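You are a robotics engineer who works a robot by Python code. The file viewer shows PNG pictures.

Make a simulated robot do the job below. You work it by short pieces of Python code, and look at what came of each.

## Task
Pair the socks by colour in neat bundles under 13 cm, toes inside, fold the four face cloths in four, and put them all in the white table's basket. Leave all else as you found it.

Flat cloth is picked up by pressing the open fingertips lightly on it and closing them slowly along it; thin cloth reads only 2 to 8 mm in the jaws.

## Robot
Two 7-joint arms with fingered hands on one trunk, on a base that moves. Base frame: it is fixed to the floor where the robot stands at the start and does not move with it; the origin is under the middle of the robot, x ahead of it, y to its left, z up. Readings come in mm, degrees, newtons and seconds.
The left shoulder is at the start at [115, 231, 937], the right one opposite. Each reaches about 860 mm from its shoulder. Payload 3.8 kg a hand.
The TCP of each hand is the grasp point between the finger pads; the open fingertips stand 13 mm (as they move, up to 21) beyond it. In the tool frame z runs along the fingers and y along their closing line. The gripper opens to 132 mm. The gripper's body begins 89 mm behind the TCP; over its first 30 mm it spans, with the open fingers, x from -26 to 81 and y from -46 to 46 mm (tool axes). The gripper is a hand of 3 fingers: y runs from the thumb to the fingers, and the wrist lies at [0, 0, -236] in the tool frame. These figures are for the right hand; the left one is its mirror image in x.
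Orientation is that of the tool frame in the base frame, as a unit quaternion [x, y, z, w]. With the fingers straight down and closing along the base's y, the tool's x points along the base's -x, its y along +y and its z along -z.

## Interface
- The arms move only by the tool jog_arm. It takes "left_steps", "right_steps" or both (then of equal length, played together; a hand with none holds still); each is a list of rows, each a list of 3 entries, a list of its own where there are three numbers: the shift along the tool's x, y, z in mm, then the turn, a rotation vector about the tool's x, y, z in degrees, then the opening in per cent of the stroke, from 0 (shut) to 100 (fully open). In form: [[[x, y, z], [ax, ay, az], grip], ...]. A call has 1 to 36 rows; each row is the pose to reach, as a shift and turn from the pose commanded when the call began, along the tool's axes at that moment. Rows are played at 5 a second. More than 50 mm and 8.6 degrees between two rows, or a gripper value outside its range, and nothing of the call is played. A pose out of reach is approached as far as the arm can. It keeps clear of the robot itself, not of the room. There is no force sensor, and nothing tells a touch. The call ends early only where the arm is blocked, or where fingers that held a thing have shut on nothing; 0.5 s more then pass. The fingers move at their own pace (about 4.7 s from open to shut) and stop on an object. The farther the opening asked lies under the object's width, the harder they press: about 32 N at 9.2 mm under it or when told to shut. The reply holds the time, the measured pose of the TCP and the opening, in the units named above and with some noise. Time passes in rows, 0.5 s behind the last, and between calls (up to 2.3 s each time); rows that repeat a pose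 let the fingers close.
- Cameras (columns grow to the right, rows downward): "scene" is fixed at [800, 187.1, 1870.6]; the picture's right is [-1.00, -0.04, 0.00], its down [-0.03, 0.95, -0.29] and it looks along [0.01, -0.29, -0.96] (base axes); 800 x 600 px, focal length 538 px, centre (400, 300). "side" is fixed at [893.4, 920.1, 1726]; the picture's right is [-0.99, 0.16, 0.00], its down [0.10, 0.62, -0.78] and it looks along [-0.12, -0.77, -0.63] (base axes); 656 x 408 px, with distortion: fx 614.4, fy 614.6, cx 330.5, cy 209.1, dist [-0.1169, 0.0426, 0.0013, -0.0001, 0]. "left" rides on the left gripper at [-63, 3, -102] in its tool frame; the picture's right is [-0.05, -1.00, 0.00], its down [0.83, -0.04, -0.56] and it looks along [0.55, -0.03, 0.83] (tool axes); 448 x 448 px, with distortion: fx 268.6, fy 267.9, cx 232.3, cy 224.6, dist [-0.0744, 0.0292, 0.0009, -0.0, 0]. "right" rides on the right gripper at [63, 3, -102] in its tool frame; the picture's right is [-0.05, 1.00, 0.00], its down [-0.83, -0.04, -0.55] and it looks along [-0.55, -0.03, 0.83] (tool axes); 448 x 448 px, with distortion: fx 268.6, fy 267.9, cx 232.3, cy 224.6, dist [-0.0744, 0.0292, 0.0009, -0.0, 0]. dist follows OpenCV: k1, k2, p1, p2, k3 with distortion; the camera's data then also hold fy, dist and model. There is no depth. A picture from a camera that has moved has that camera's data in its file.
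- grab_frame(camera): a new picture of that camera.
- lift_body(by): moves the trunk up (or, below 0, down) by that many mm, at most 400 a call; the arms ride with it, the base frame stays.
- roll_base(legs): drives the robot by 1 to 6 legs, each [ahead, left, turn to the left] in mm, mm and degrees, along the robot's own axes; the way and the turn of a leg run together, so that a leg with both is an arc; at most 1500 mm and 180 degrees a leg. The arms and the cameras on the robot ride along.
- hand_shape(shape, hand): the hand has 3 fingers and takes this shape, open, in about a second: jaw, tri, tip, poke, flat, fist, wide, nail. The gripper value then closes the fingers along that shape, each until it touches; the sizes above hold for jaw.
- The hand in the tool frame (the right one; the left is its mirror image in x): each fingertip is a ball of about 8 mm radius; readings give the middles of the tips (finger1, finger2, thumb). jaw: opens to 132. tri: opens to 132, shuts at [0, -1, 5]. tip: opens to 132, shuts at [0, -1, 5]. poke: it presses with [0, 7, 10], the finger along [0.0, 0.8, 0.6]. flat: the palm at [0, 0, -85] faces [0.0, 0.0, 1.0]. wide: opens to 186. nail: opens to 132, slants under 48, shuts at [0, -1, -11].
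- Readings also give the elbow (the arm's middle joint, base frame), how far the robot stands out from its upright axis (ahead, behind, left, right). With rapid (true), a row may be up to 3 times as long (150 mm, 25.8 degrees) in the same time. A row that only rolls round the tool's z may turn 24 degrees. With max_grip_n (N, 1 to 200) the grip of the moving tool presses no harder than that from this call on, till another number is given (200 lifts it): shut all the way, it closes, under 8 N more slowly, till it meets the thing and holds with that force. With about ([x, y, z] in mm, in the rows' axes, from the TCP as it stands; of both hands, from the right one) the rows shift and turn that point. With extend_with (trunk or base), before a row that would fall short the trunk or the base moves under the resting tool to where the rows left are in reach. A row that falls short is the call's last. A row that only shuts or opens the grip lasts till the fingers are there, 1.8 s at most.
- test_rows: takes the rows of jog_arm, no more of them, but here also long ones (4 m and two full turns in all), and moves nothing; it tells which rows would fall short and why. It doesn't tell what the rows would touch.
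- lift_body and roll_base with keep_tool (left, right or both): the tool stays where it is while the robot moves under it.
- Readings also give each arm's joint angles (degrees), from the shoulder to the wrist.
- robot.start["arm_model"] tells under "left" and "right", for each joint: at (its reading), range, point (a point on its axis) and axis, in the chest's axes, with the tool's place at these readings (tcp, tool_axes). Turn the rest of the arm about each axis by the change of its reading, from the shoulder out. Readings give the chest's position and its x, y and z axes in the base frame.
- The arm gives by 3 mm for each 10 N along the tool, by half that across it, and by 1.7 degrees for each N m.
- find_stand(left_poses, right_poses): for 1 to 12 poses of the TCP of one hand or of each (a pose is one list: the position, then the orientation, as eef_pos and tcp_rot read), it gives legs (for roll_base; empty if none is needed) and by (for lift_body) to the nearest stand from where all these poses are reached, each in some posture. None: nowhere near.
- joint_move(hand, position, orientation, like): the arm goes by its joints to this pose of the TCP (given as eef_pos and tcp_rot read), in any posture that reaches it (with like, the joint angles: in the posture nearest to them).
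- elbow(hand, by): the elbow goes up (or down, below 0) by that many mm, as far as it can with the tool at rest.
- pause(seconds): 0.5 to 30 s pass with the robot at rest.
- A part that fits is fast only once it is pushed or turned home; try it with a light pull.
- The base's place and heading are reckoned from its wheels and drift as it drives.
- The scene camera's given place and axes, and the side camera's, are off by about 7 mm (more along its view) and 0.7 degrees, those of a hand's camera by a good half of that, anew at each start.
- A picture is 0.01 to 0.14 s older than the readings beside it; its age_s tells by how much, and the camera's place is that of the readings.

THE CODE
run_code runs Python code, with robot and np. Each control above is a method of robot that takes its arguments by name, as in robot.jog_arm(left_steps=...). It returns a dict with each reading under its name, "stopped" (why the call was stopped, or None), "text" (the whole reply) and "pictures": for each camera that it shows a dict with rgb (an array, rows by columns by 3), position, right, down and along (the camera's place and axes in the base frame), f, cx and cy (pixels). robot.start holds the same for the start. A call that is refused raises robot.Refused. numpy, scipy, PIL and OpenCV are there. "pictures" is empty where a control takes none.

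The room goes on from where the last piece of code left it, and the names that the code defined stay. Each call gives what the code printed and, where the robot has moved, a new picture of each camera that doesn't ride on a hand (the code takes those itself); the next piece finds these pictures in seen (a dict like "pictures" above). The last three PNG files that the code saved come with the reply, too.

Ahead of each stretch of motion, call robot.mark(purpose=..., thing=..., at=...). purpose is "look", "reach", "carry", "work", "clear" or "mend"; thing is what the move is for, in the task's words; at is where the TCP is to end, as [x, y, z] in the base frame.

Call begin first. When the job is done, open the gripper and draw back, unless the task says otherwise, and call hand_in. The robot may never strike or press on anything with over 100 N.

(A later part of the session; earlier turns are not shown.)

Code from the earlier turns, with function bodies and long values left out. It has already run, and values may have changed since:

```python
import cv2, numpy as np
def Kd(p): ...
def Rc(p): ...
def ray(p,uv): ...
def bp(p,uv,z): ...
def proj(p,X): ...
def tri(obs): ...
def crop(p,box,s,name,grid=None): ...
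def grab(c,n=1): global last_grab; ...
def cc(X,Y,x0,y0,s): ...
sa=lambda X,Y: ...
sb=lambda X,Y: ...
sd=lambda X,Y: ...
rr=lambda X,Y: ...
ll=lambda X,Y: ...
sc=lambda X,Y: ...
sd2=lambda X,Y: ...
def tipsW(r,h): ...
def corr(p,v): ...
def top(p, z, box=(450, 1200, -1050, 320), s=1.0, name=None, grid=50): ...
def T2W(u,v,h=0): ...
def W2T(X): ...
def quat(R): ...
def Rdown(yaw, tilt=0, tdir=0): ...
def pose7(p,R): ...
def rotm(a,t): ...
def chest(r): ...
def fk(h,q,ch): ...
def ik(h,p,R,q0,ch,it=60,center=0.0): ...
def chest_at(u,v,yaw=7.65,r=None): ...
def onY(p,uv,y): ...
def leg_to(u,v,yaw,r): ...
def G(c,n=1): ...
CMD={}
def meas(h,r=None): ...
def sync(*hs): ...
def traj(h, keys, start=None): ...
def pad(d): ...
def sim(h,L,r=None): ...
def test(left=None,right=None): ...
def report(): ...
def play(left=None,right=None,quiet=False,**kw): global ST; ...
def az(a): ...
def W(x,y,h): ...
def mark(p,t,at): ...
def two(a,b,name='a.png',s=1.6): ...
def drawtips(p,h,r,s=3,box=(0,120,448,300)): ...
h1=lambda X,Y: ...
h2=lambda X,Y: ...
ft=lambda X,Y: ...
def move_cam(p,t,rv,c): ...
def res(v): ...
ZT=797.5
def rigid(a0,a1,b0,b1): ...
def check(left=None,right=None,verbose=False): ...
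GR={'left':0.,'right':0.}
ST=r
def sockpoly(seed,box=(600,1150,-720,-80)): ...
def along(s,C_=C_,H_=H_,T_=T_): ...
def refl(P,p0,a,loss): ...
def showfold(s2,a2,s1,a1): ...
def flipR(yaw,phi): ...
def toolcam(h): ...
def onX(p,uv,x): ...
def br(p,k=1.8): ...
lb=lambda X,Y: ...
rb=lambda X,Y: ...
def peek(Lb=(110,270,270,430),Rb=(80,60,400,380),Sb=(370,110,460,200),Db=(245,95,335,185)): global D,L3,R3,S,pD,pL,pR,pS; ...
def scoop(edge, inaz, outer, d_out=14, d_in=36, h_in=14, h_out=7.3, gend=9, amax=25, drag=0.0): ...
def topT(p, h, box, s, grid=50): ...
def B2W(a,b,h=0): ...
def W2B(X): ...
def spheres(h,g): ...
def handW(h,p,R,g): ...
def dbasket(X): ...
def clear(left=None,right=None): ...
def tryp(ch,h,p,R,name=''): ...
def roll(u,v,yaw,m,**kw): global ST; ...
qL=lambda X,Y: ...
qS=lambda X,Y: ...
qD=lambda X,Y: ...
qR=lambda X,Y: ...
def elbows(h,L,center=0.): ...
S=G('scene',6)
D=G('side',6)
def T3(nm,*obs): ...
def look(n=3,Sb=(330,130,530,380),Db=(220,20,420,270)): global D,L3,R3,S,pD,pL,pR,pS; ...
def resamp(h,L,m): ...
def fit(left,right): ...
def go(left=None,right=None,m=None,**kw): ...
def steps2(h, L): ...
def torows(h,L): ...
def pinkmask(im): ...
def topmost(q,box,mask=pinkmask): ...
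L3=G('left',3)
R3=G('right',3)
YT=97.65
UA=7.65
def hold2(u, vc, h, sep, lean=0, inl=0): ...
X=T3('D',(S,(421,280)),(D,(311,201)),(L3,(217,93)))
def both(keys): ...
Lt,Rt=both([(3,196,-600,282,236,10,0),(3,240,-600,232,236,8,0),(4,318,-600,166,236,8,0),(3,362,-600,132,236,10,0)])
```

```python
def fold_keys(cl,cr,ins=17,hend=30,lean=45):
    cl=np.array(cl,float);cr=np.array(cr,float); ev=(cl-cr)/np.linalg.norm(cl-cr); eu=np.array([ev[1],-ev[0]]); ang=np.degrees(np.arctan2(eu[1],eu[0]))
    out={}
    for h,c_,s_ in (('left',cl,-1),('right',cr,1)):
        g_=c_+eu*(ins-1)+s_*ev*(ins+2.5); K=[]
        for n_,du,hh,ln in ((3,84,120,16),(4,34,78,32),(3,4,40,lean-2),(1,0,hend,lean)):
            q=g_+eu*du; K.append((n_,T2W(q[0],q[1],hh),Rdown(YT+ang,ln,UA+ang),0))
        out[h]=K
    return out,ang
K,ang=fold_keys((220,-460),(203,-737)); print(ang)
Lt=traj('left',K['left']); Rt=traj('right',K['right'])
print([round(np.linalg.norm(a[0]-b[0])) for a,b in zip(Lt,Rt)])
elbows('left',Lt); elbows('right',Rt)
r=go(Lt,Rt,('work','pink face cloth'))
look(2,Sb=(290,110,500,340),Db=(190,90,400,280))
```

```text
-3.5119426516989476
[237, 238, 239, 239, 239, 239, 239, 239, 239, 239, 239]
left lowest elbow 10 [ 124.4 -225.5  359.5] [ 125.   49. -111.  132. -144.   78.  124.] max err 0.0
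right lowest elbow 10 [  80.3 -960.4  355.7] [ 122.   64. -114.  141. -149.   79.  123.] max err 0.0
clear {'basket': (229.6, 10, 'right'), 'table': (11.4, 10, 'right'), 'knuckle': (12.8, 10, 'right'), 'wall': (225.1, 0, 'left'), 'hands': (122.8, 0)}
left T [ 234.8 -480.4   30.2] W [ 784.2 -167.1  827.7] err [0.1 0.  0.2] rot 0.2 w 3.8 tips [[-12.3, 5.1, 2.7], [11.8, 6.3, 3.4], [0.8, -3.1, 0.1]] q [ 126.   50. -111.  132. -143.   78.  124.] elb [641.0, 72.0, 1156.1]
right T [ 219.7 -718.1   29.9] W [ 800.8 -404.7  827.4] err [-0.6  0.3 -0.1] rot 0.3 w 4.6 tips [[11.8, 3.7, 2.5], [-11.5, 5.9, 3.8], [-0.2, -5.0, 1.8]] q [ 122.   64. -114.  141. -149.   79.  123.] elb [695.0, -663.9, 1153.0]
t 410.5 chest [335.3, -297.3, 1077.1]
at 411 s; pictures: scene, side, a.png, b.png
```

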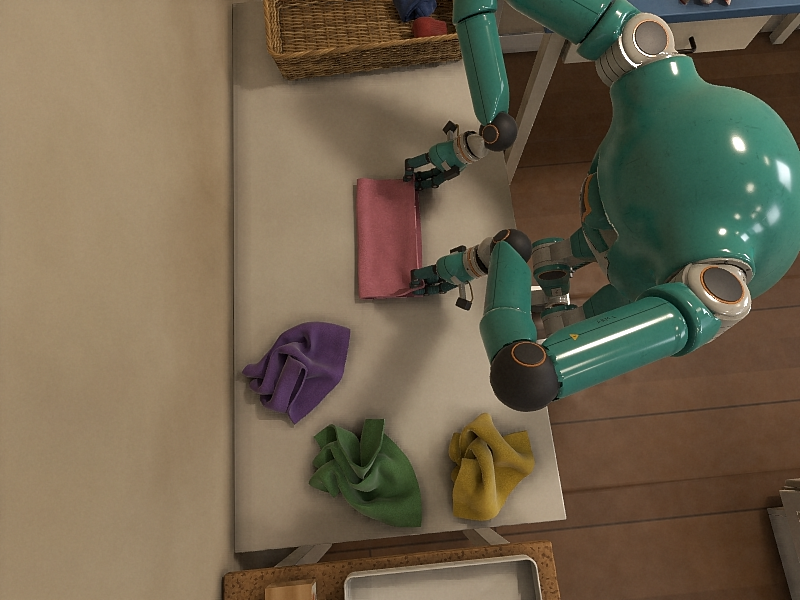

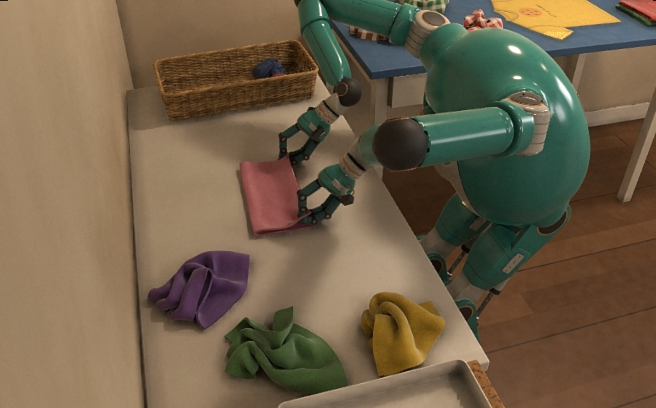

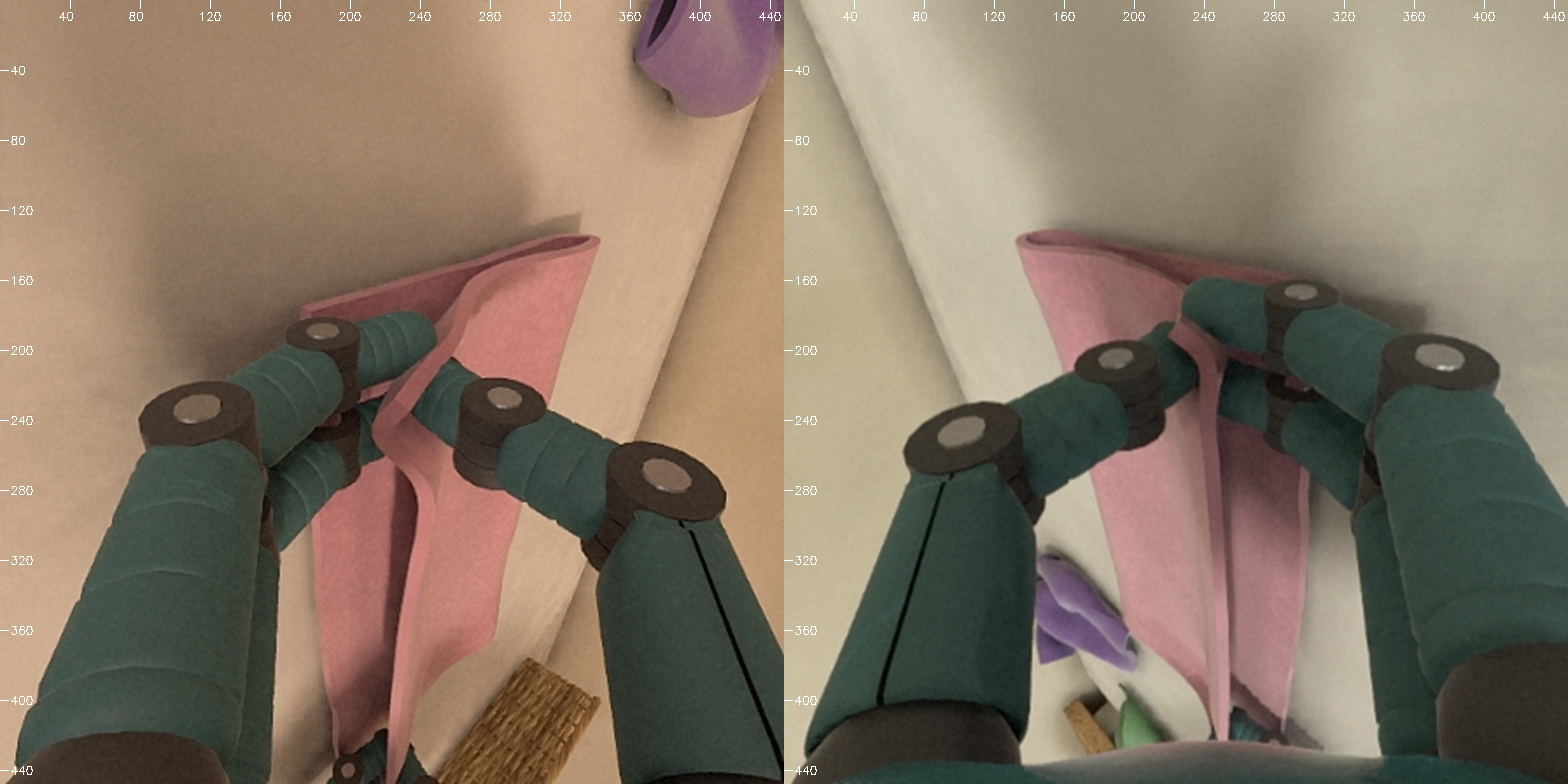

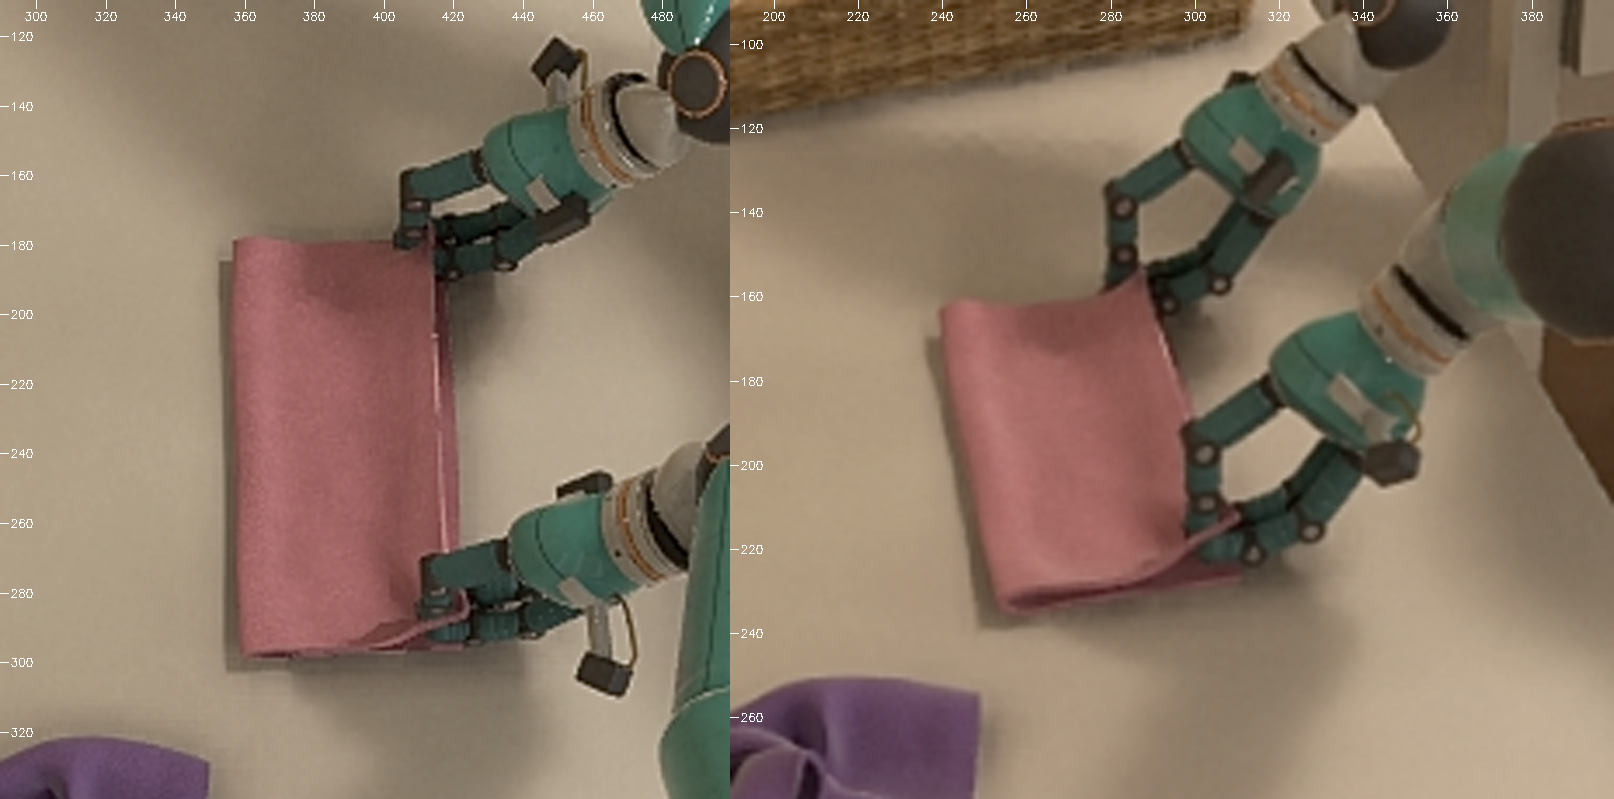

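```python
def release_keys(h,ang):
    p=W2T(CMD[h][0]); eu=np.array([np.cos(np.radians(ang)),np.sin(np.radians(ang)),0])
    def P(du,hh): q=p+eu*du; return T2W(q[0],q[1],hh)
    return [(3,P(-5,30),Rdown(YT+ang,42,UA+ang),15),(3,P(-26,33),Rdown(YT+ang,33,UA+ang),22),(2,P(-32,60),Rdown(YT+ang,24,UA+ang),30)]
Lt=traj('left',release_keys('left',ang)+[(8,T2W(200,-300,190),Rdown(YT-10,6,UA),34)])
Rt=traj('right',release_keys('right',ang)+[(10,T2W(278,-610,100),Rdown(YT+ang+80),62)])
elbows('left',Lt); elbows('right',Rt)
r=go(Lt,Rt,('clear','pink face cloth'))
look(2,Sb=(290,110,500,340),Db=(190,90,400,280))
```

```text
left lowest elbow 0 [ 123.7 -223.7  360.3] [ 126.   50. -111.  132. -142.   77.  123.] max err 0.0
right lowest elbow 0 [  78.9 -961.5  357.7] [ 123.   65. -114.  141. -148.   78.  122.] max err 0.0
clear {'basket': (229.6, 0, 'right'), 'table': (7.9, 2, 'left'), 'knuckle': (11.3, 2, 'left'), 'wall': (257.5, 17, 'right'), 'hands': (124.5, 6)}
left T [ 200.1 -300.   190.4] W [725.8   7.1 987.9] err [0.1 0.  0.4] rot 0.2 w 31.6 tips [[-12.6, 25.4, 5.9], [12.5, 25.2, 6.3], [0.2, -26.5, 3.8]] q [ 143.   88. -100.  116.  -71.   84.   46.] elb [480.0, 205.8, 1224.0]
right T [ 278.1 -609.8  100.3] W [ 844.3 -289.6  897.8] err [0.1 0.2 0.3] rot 0.2 w 60.8 tips [[12.2, 38.7, 5.7], [-11.3, 38.7, 5.4], [0.1, -38.5, 4.1]] q [131.  46. -98.  86. -69.  77. -15.] elb [716.1, -553.9, 1189.1]
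t 415.1 chest [335.2, -297.4, 1077.6]
at 415 s; pictures: scene, side, a.png, b.png
```

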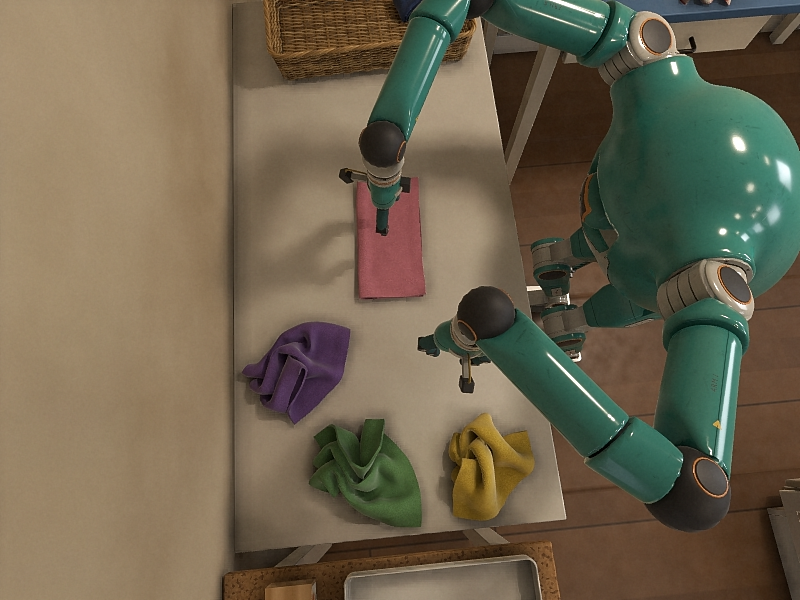

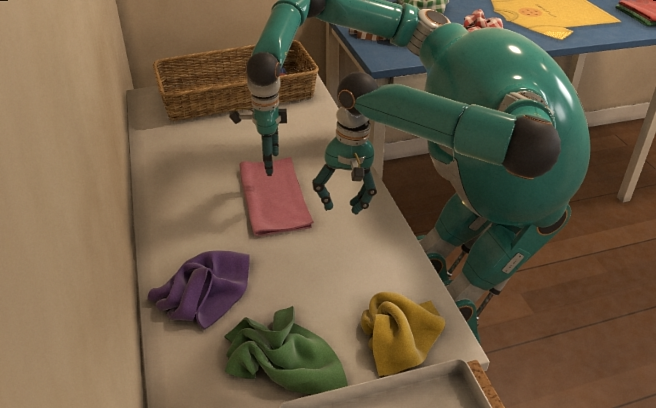

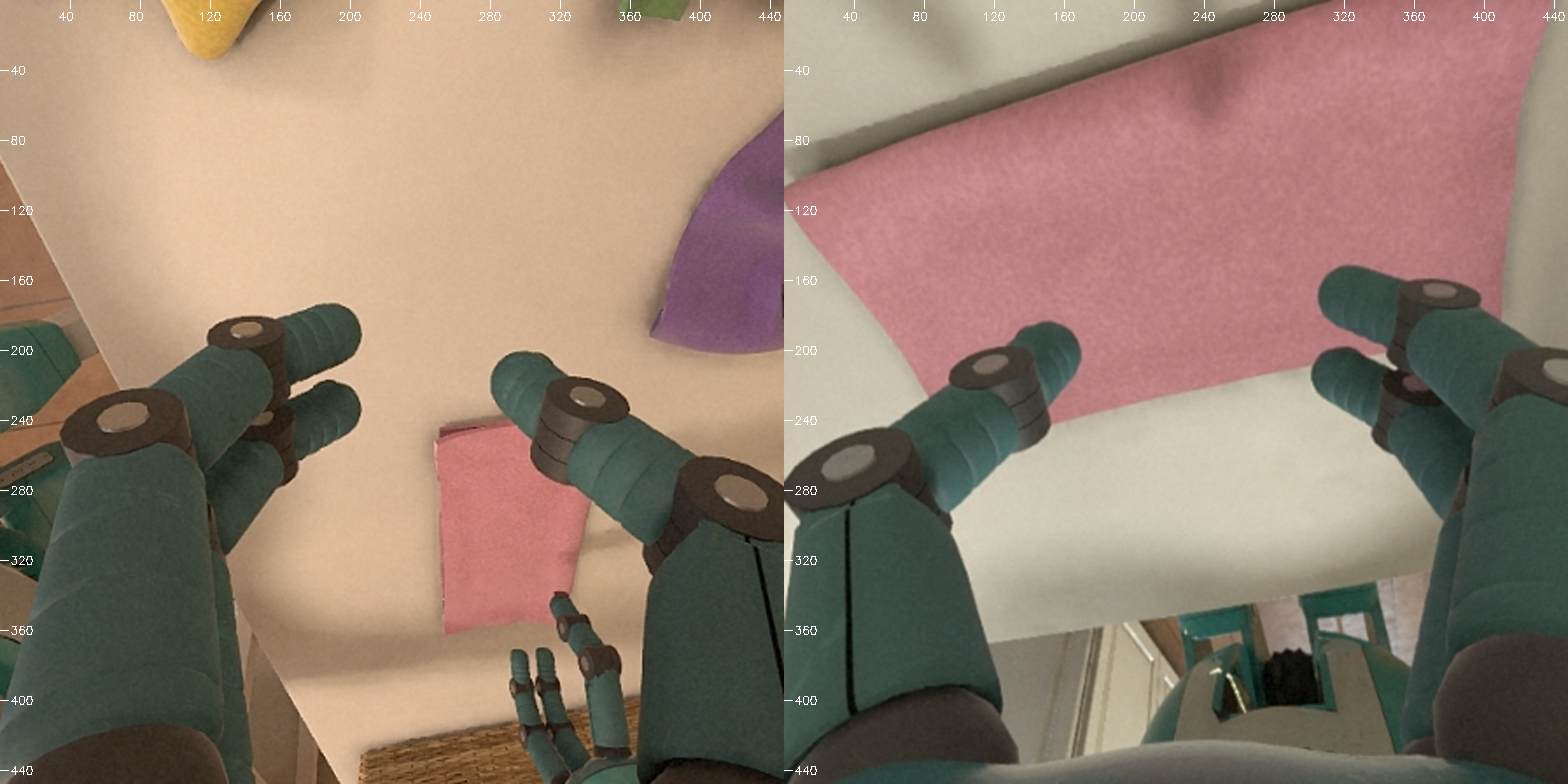

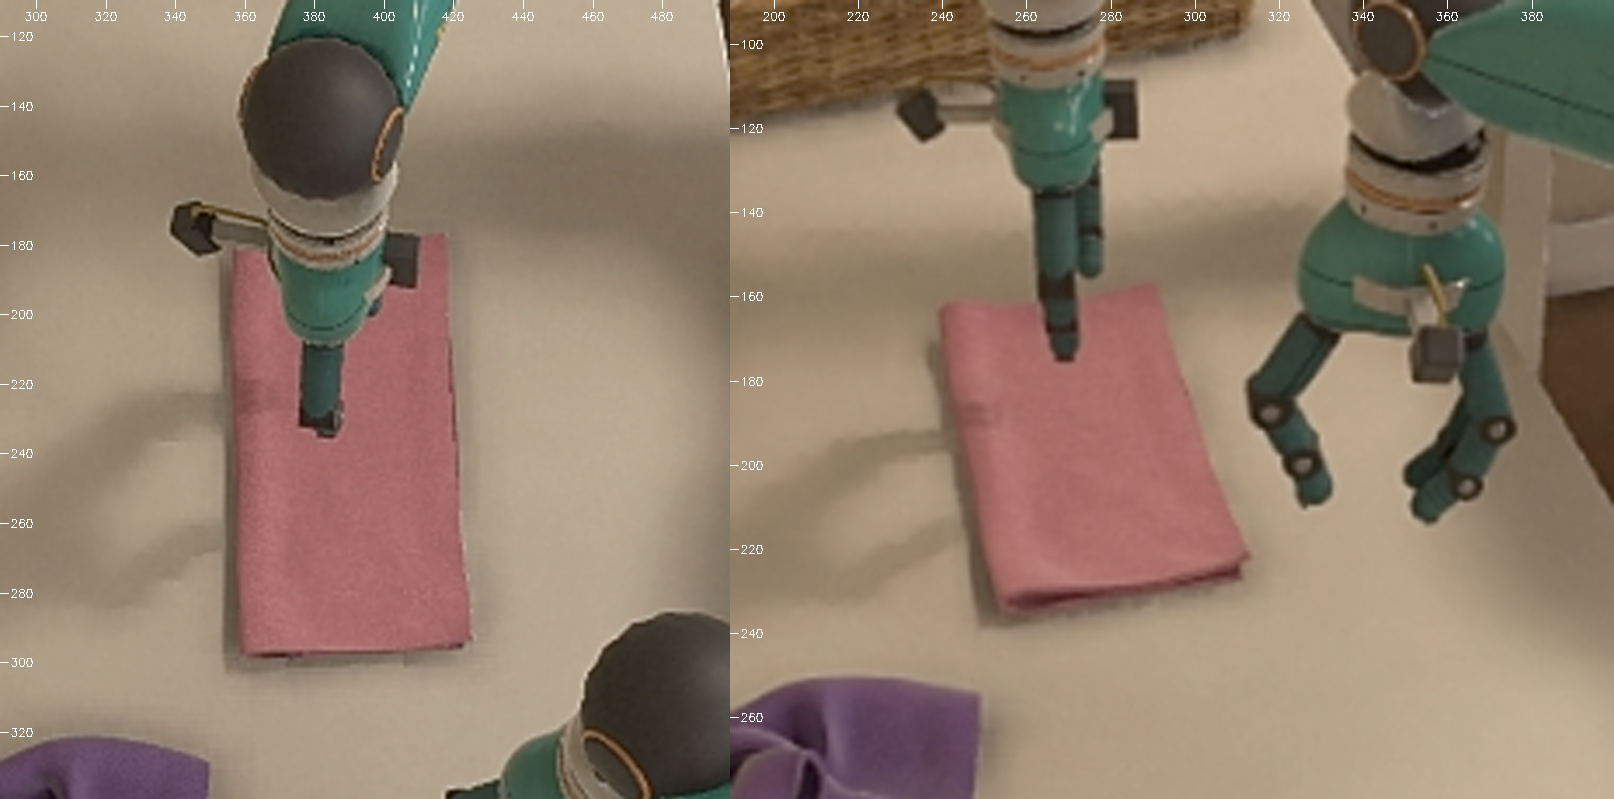

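```python
P=np.array([W2T(bp(S,uv,ZT+hh)) for uv,hh in [((357,181),12),((417,177),7),((424,295),7),((359,298),12)]]); print(P.round())
cen=P.mean(0); ax=(P[2]+P[3]-P[0]-P[1]); a2=np.degrees(np.arctan2(ax[1],ax[0]))-90; print(cen.round(),a2)
for uv in [(440,0),(410,175),(83,225),(2,115)]: print(W2T(bp(R3,uv,ZT+7)).round())
pc=T2W(cen[0]+2,cen[1],16.5); Rv=Rdown(YT+a2+90)
Rt=traj('right',[(3,pc+np.array([0,0,16]),Rv,58),(2,pc,Rv,58),(1,pc,Rv,58)])
r=go(None,Rt,('reach','pink face cloth'))
e=ST['right_eef_pos'][2]-pc[2]; print('press',e)
```

```text
[[ 336. -737.   12.]
 [ 201. -737.    7.]
 [ 216. -459.    7.]
 [ 351. -464.   12.]]
[ 276. -599.   10.] -3.1742209807159014
[ 324. -749.    7.]
[ 212. -739.    7.]
[ 245. -457.    7.]
[ 346. -455.    7.]
clear {'basket': (348.9, 0, 'right'), 'table': (3.5, 4, 'right'), 'knuckle': (21.5, 4, 'right'), 'wall': (255.3, 5, 'right'), 'hands': (219.3, 1)}
left T [ 199.7 -300.2  190.6] W [725.4   6.9 988.1] err [-0.3 -0.2  0.6] rot 0.2 w 31.6 tips [[-12.6, 25.4, 5.9], [12.5, 25.2, 6.3], [0.2, -26.5, 3.8]] q [ 143.   88. -100.  116.  -71.   84.   46.] elb [480.1, 205.9, 1223.1]
right T [ 278.2 -598.7   19.5] W [ 842.9 -278.5  817. ] err [0.1 0.6 3. ] rot 0.4 w 57.4 tips [[12.2, 37.4, 4.8], [-11.6, 36.4, 5.7], [-0.2, -38.4, 3.6]] q [ 125.   42. -101.   85.  -75.   70.  -22.] elb [728.0, -538.1, 1148.0]
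t 416.4 chest [334.9, -297.5, 1076.5]
press 3.0
at 416 s; pictures: scene, side
```

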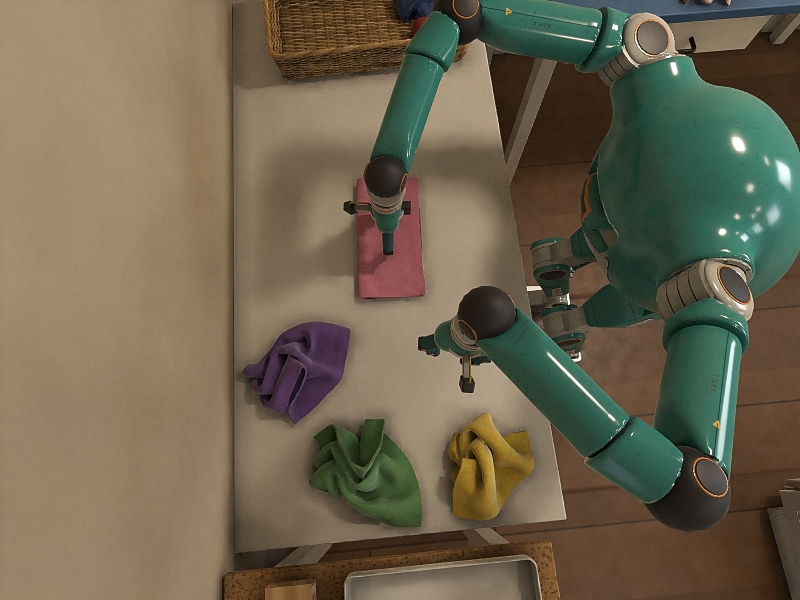

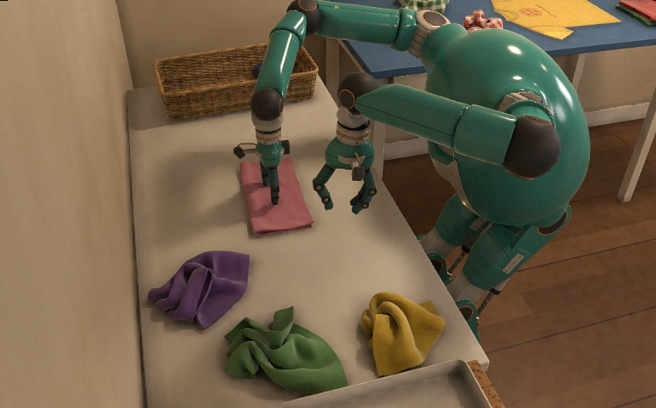

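```python
Rt=traj('right',[(13,pc+np.array([0,0,0.5]),None,0),(2,None,None,0)])
r=go(None,Rt,('work','pink face cloth'))
look(2,Sb=(310,140,470,320),Db=(210,110,370,260))
```

```text
clear {'basket': (361.3, 0, 'right'), 'table': (3.5, 0, 'right'), 'knuckle': (21.5, 0, 'right'), 'wall': (255.3, 14, 'right'), 'hands': (222.5, 6)}
left T [ 199.8 -300.2  190.2] W [725.5   6.9 987.7] err [-0.2 -0.2  0.2] rot 0.2 w 31.6 tips [[-12.6, 25.4, 5.9], [12.5, 25.2, 6.3], [0.2, -26.5, 3.8]] q [ 143.   88. -100.  116.  -71.   84.   46.] elb [480.1, 205.9, 1223.1]
right T [ 277.8 -598.9   18.1] W [ 842.6 -278.8  815.6] err [-0.2  0.3  1.1] rot 0.3 w 12.8 tips [[12.0, 9.7, 2.5], [-11.4, 10.5, 3.1], [-0.2, -8.5, 0.8]] q [ 125.   42. -101.   85.  -75.   70.  -22.] elb [728.0, -538.1, 1148.0]
t 421.4 chest [335.3, -297.4, 1076.3]
at 421 s; pictures: scene, side, a.png, b.png
```

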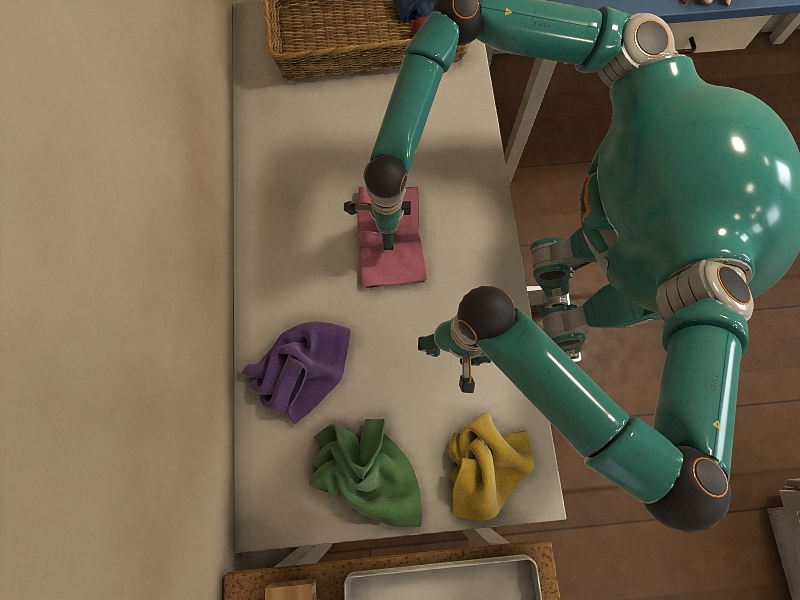

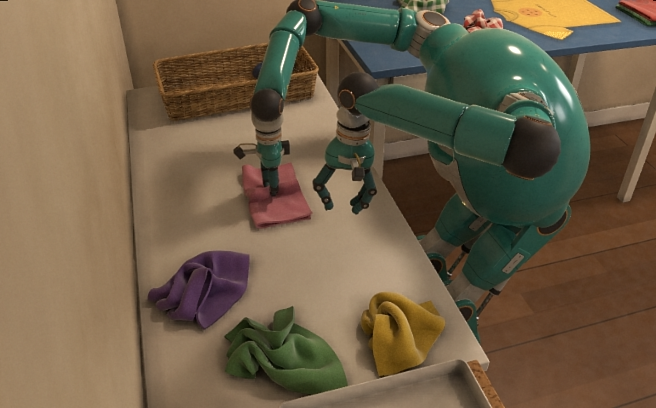

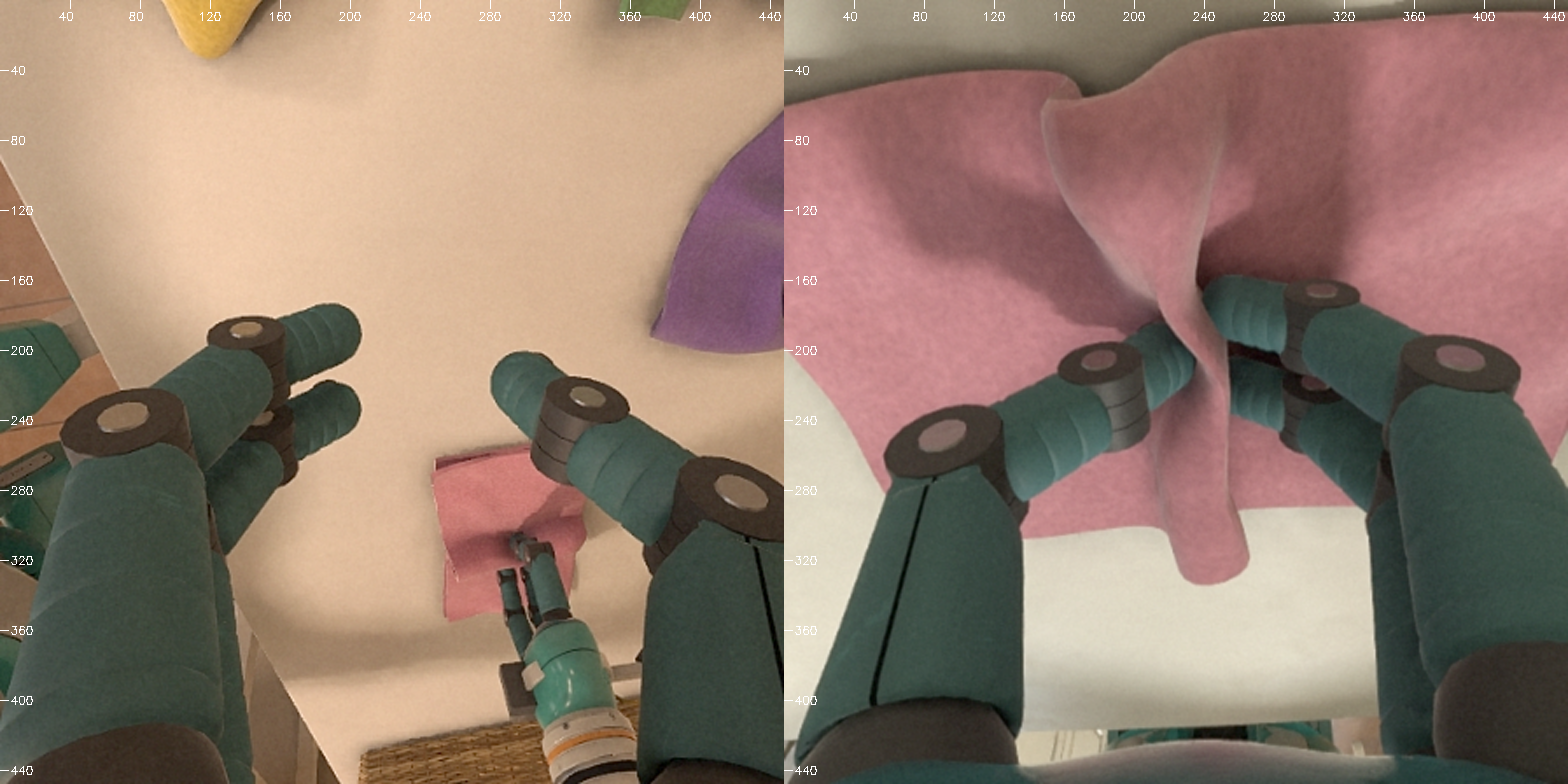

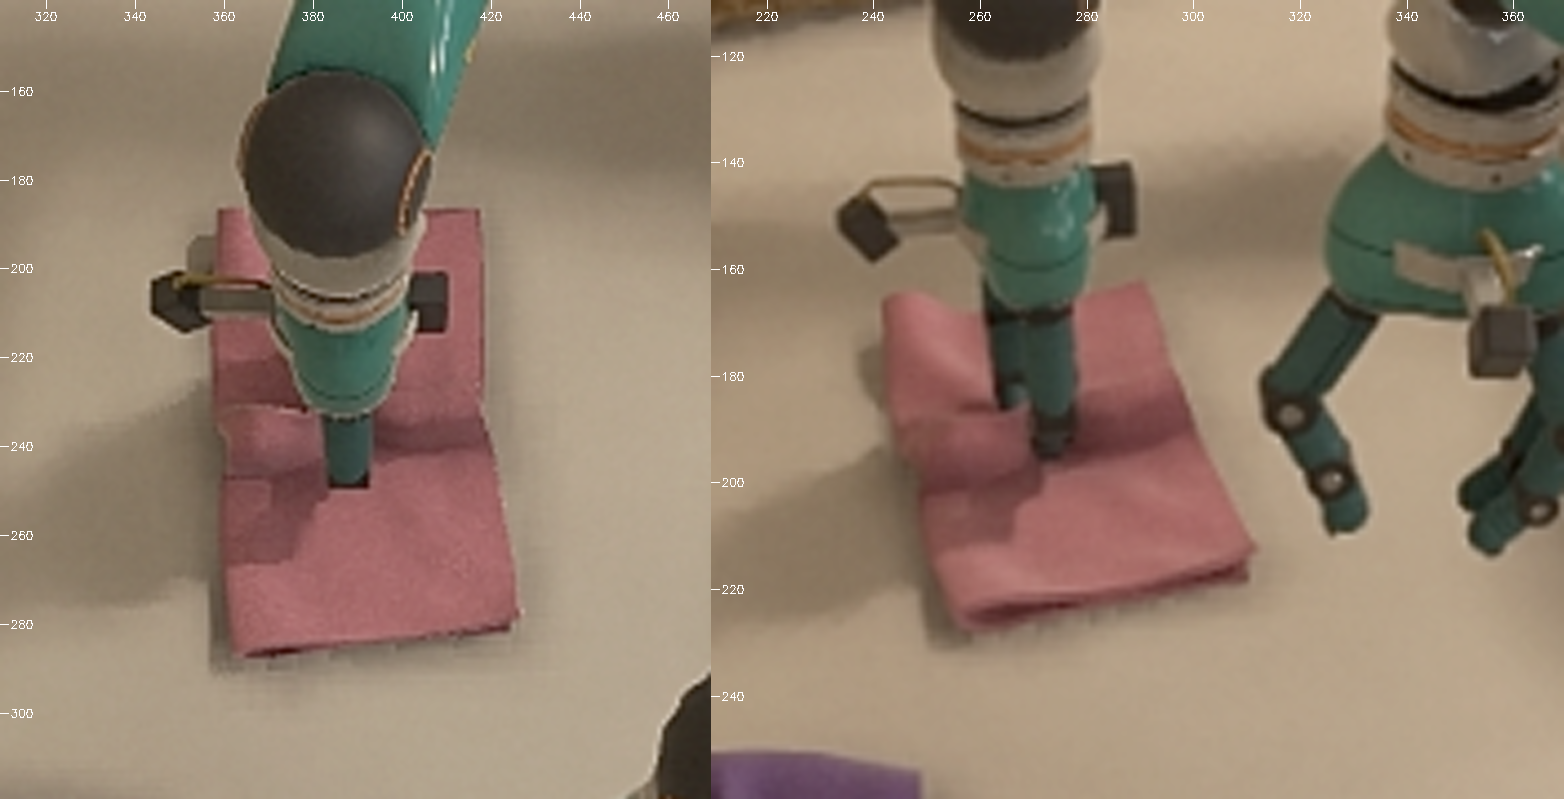

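```python
import inspect
look(3,(250,100,650,420),(150,100,560,400)) if False else None
print(CMD.keys(), GR)
```

```text
dict_keys(['left', 'right']) {'left': 34.0, 'right': 0.0}
at 421 s; pictures: none, as the robot has not moved
```

```python
look(3,(180,40,700,460),(60,0,600,400))
```

```text
at 421 s; pictures: a.png
```

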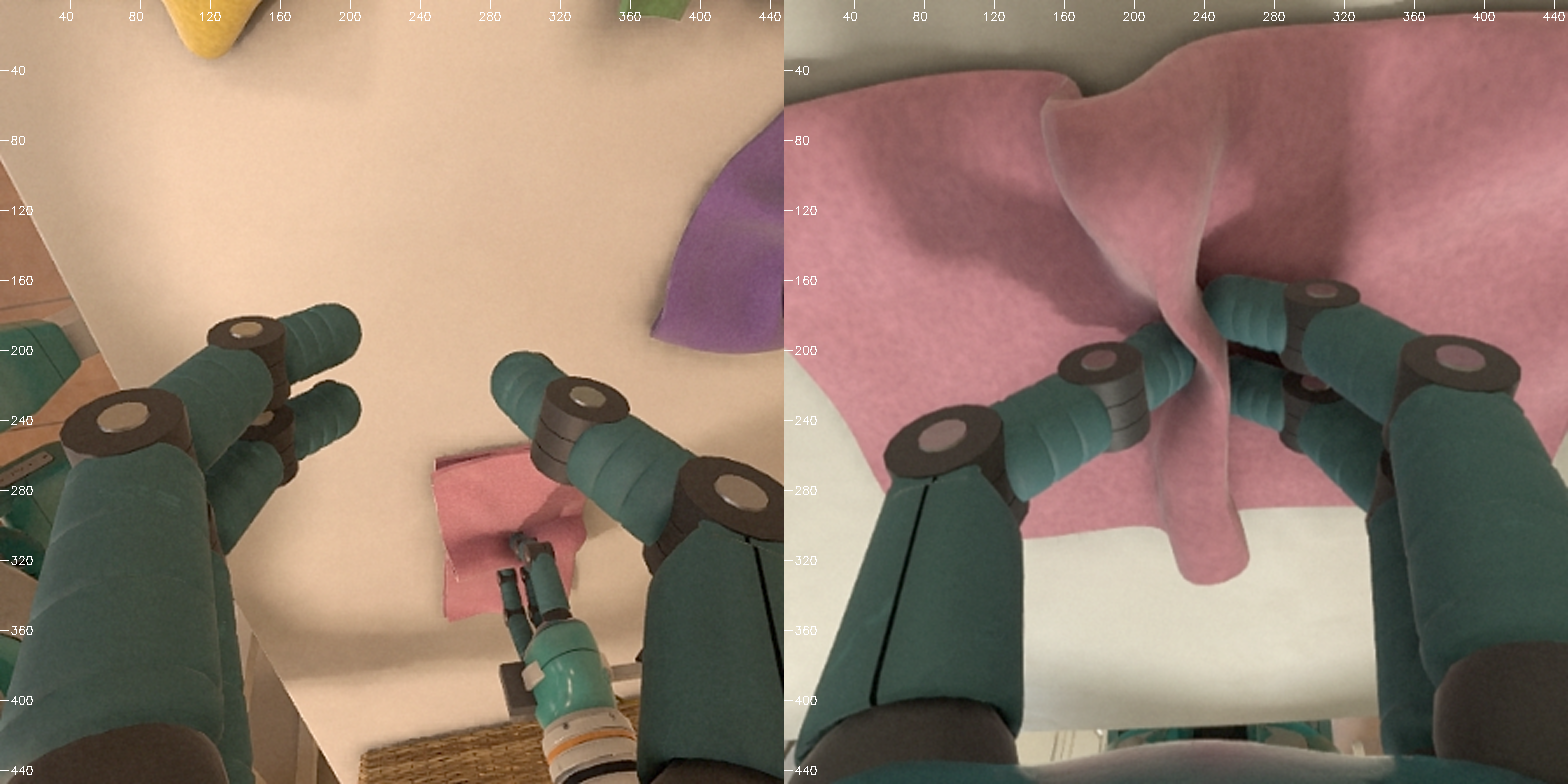

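View /tmp/b.png

```text
The path /tmp/b.png does not exist. Please provide a valid path.
```

```python
import os; print(os.getcwd())
a=crop(br(S,1.3),(100,40,760,480),2.0,'a.png',40)
b=crop(br(D,1.3),(60,0,600,400),2.0,'b.png',40)
```

```text
/workdir/runs/start0
at 421 s; pictures: a.png, b.png
```

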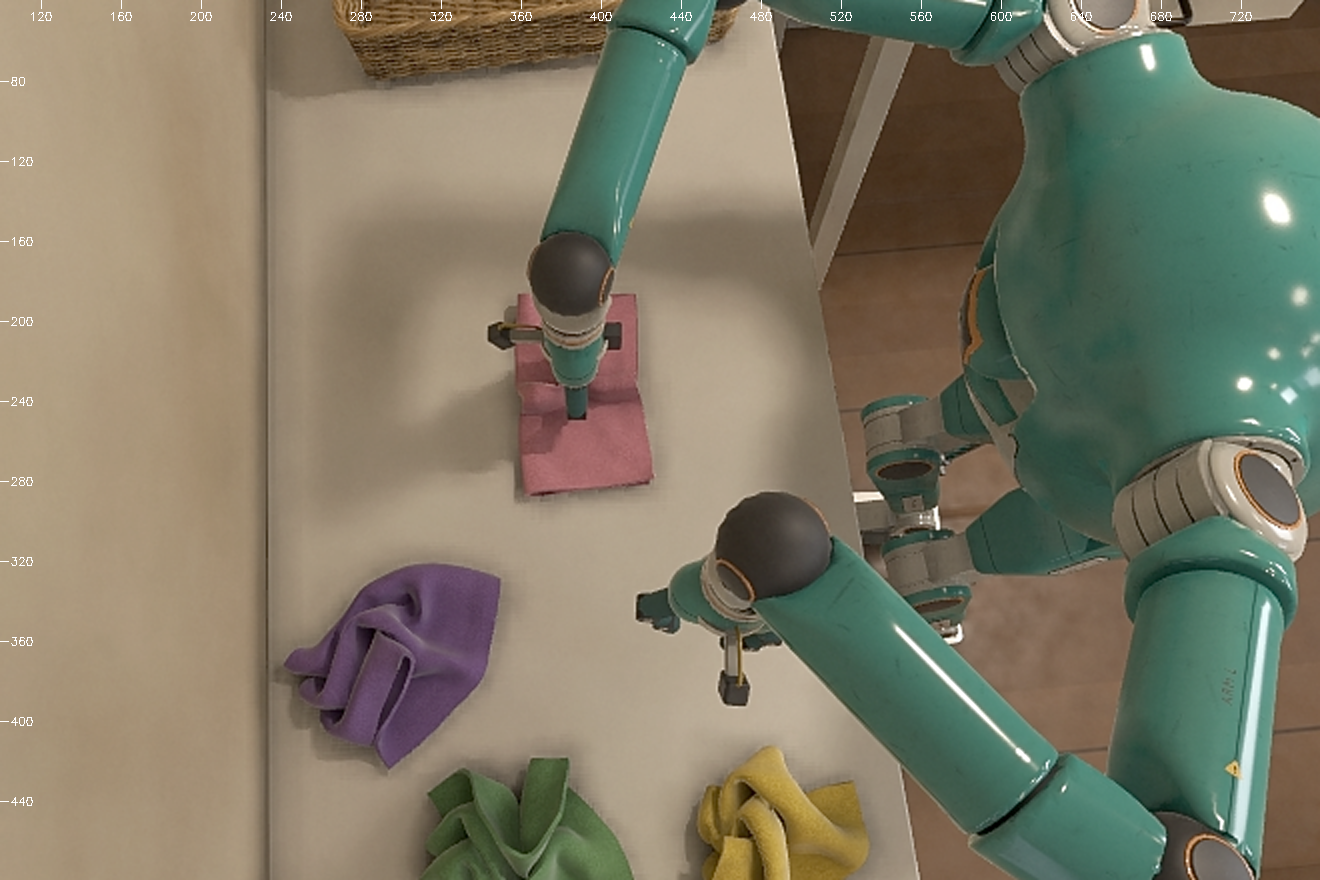

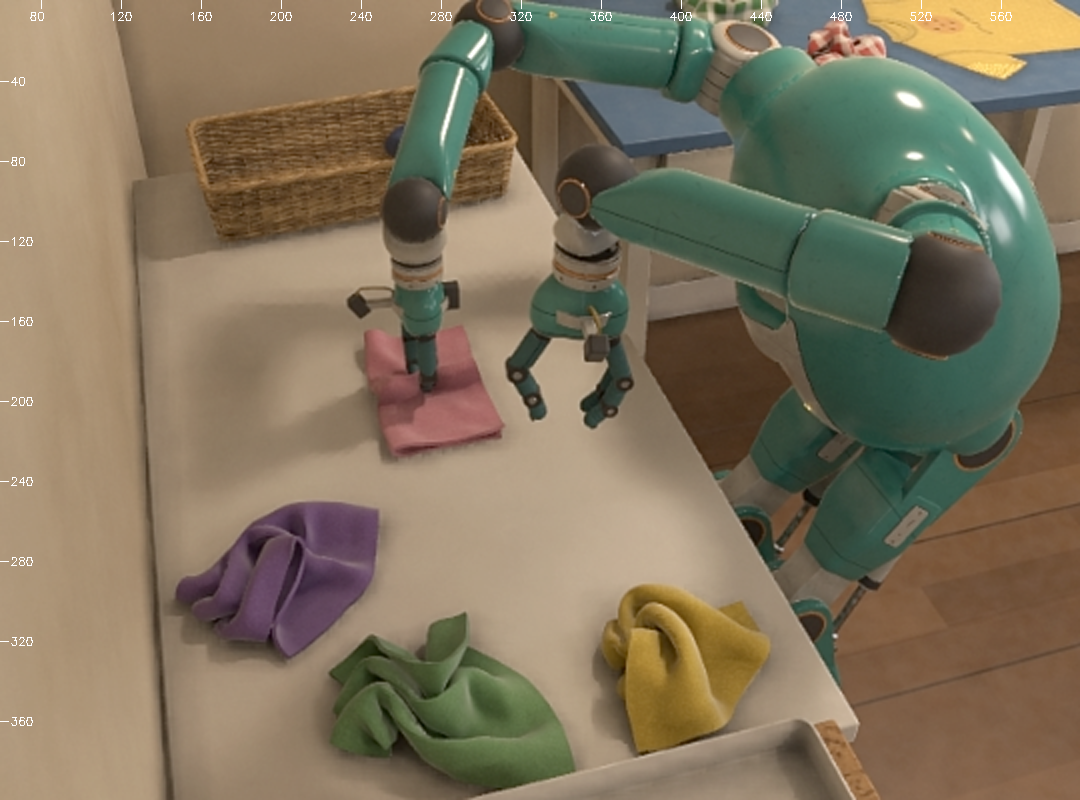

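```python
p0,R0=CMD['right']; t0=W2T(p0); print(t0)
Rt=traj('right',[(3,T2W(t0[0],t0[1],70),R0,0),(4,T2W(t0[0],t0[1]-4,175),R0,0),(4,T2W(t0[0]+15,t0[1]-70,255),Rdown(165),0)])
r=go(None,Rt,('carry','pink face cloth'))
print(r['right_opening'] if 'right_opening' in r else [ (k,v) for k,v in r.items() if 'open' in k or 'grip' in k])
look(3,(300,80,480,300),(180,60,380,260))
```

```text
[ 278.  -599.2   17. ]
clear {'basket': (358.8, 10, 'right'), 'table': (17.0, 0, 'right'), 'knuckle': (35.0, 0, 'right'), 'wall': (246.3, 10, 'right'), 'hands': (216.0, 2)}
left T [ 200.  -300.2  190.1] W [725.7   6.9 987.6] err [ 0.  -0.2  0.1] rot 0.2 w 31.6 tips [[-12.6, 25.4, 5.9], [12.5, 25.2, 6.3], [0.2, -26.5, 3.8]] q [ 143.   88. -100.  116.  -71.   84.   46.] elb [479.9, 206.1, 1223.9]
right T [ 293.  -669.8  255.8] W [ 867.1 -347.  1053.3] err [ 0.1 -0.6  0.8] rot 0.2 w 12.0 tips [[12.0, 9.7, 2.5], [-11.4, 10.5, 3.1], [-0.2, -8.5, 0.8]] q [143.  53. -95.  75. -61.  95. -18.] elb [685.9, -582.0, 1250.0]
t 424.1 chest [335.4, -297.4, 1077.3]
[]
at 425 s; pictures: scene, side, a.png, b.png
```

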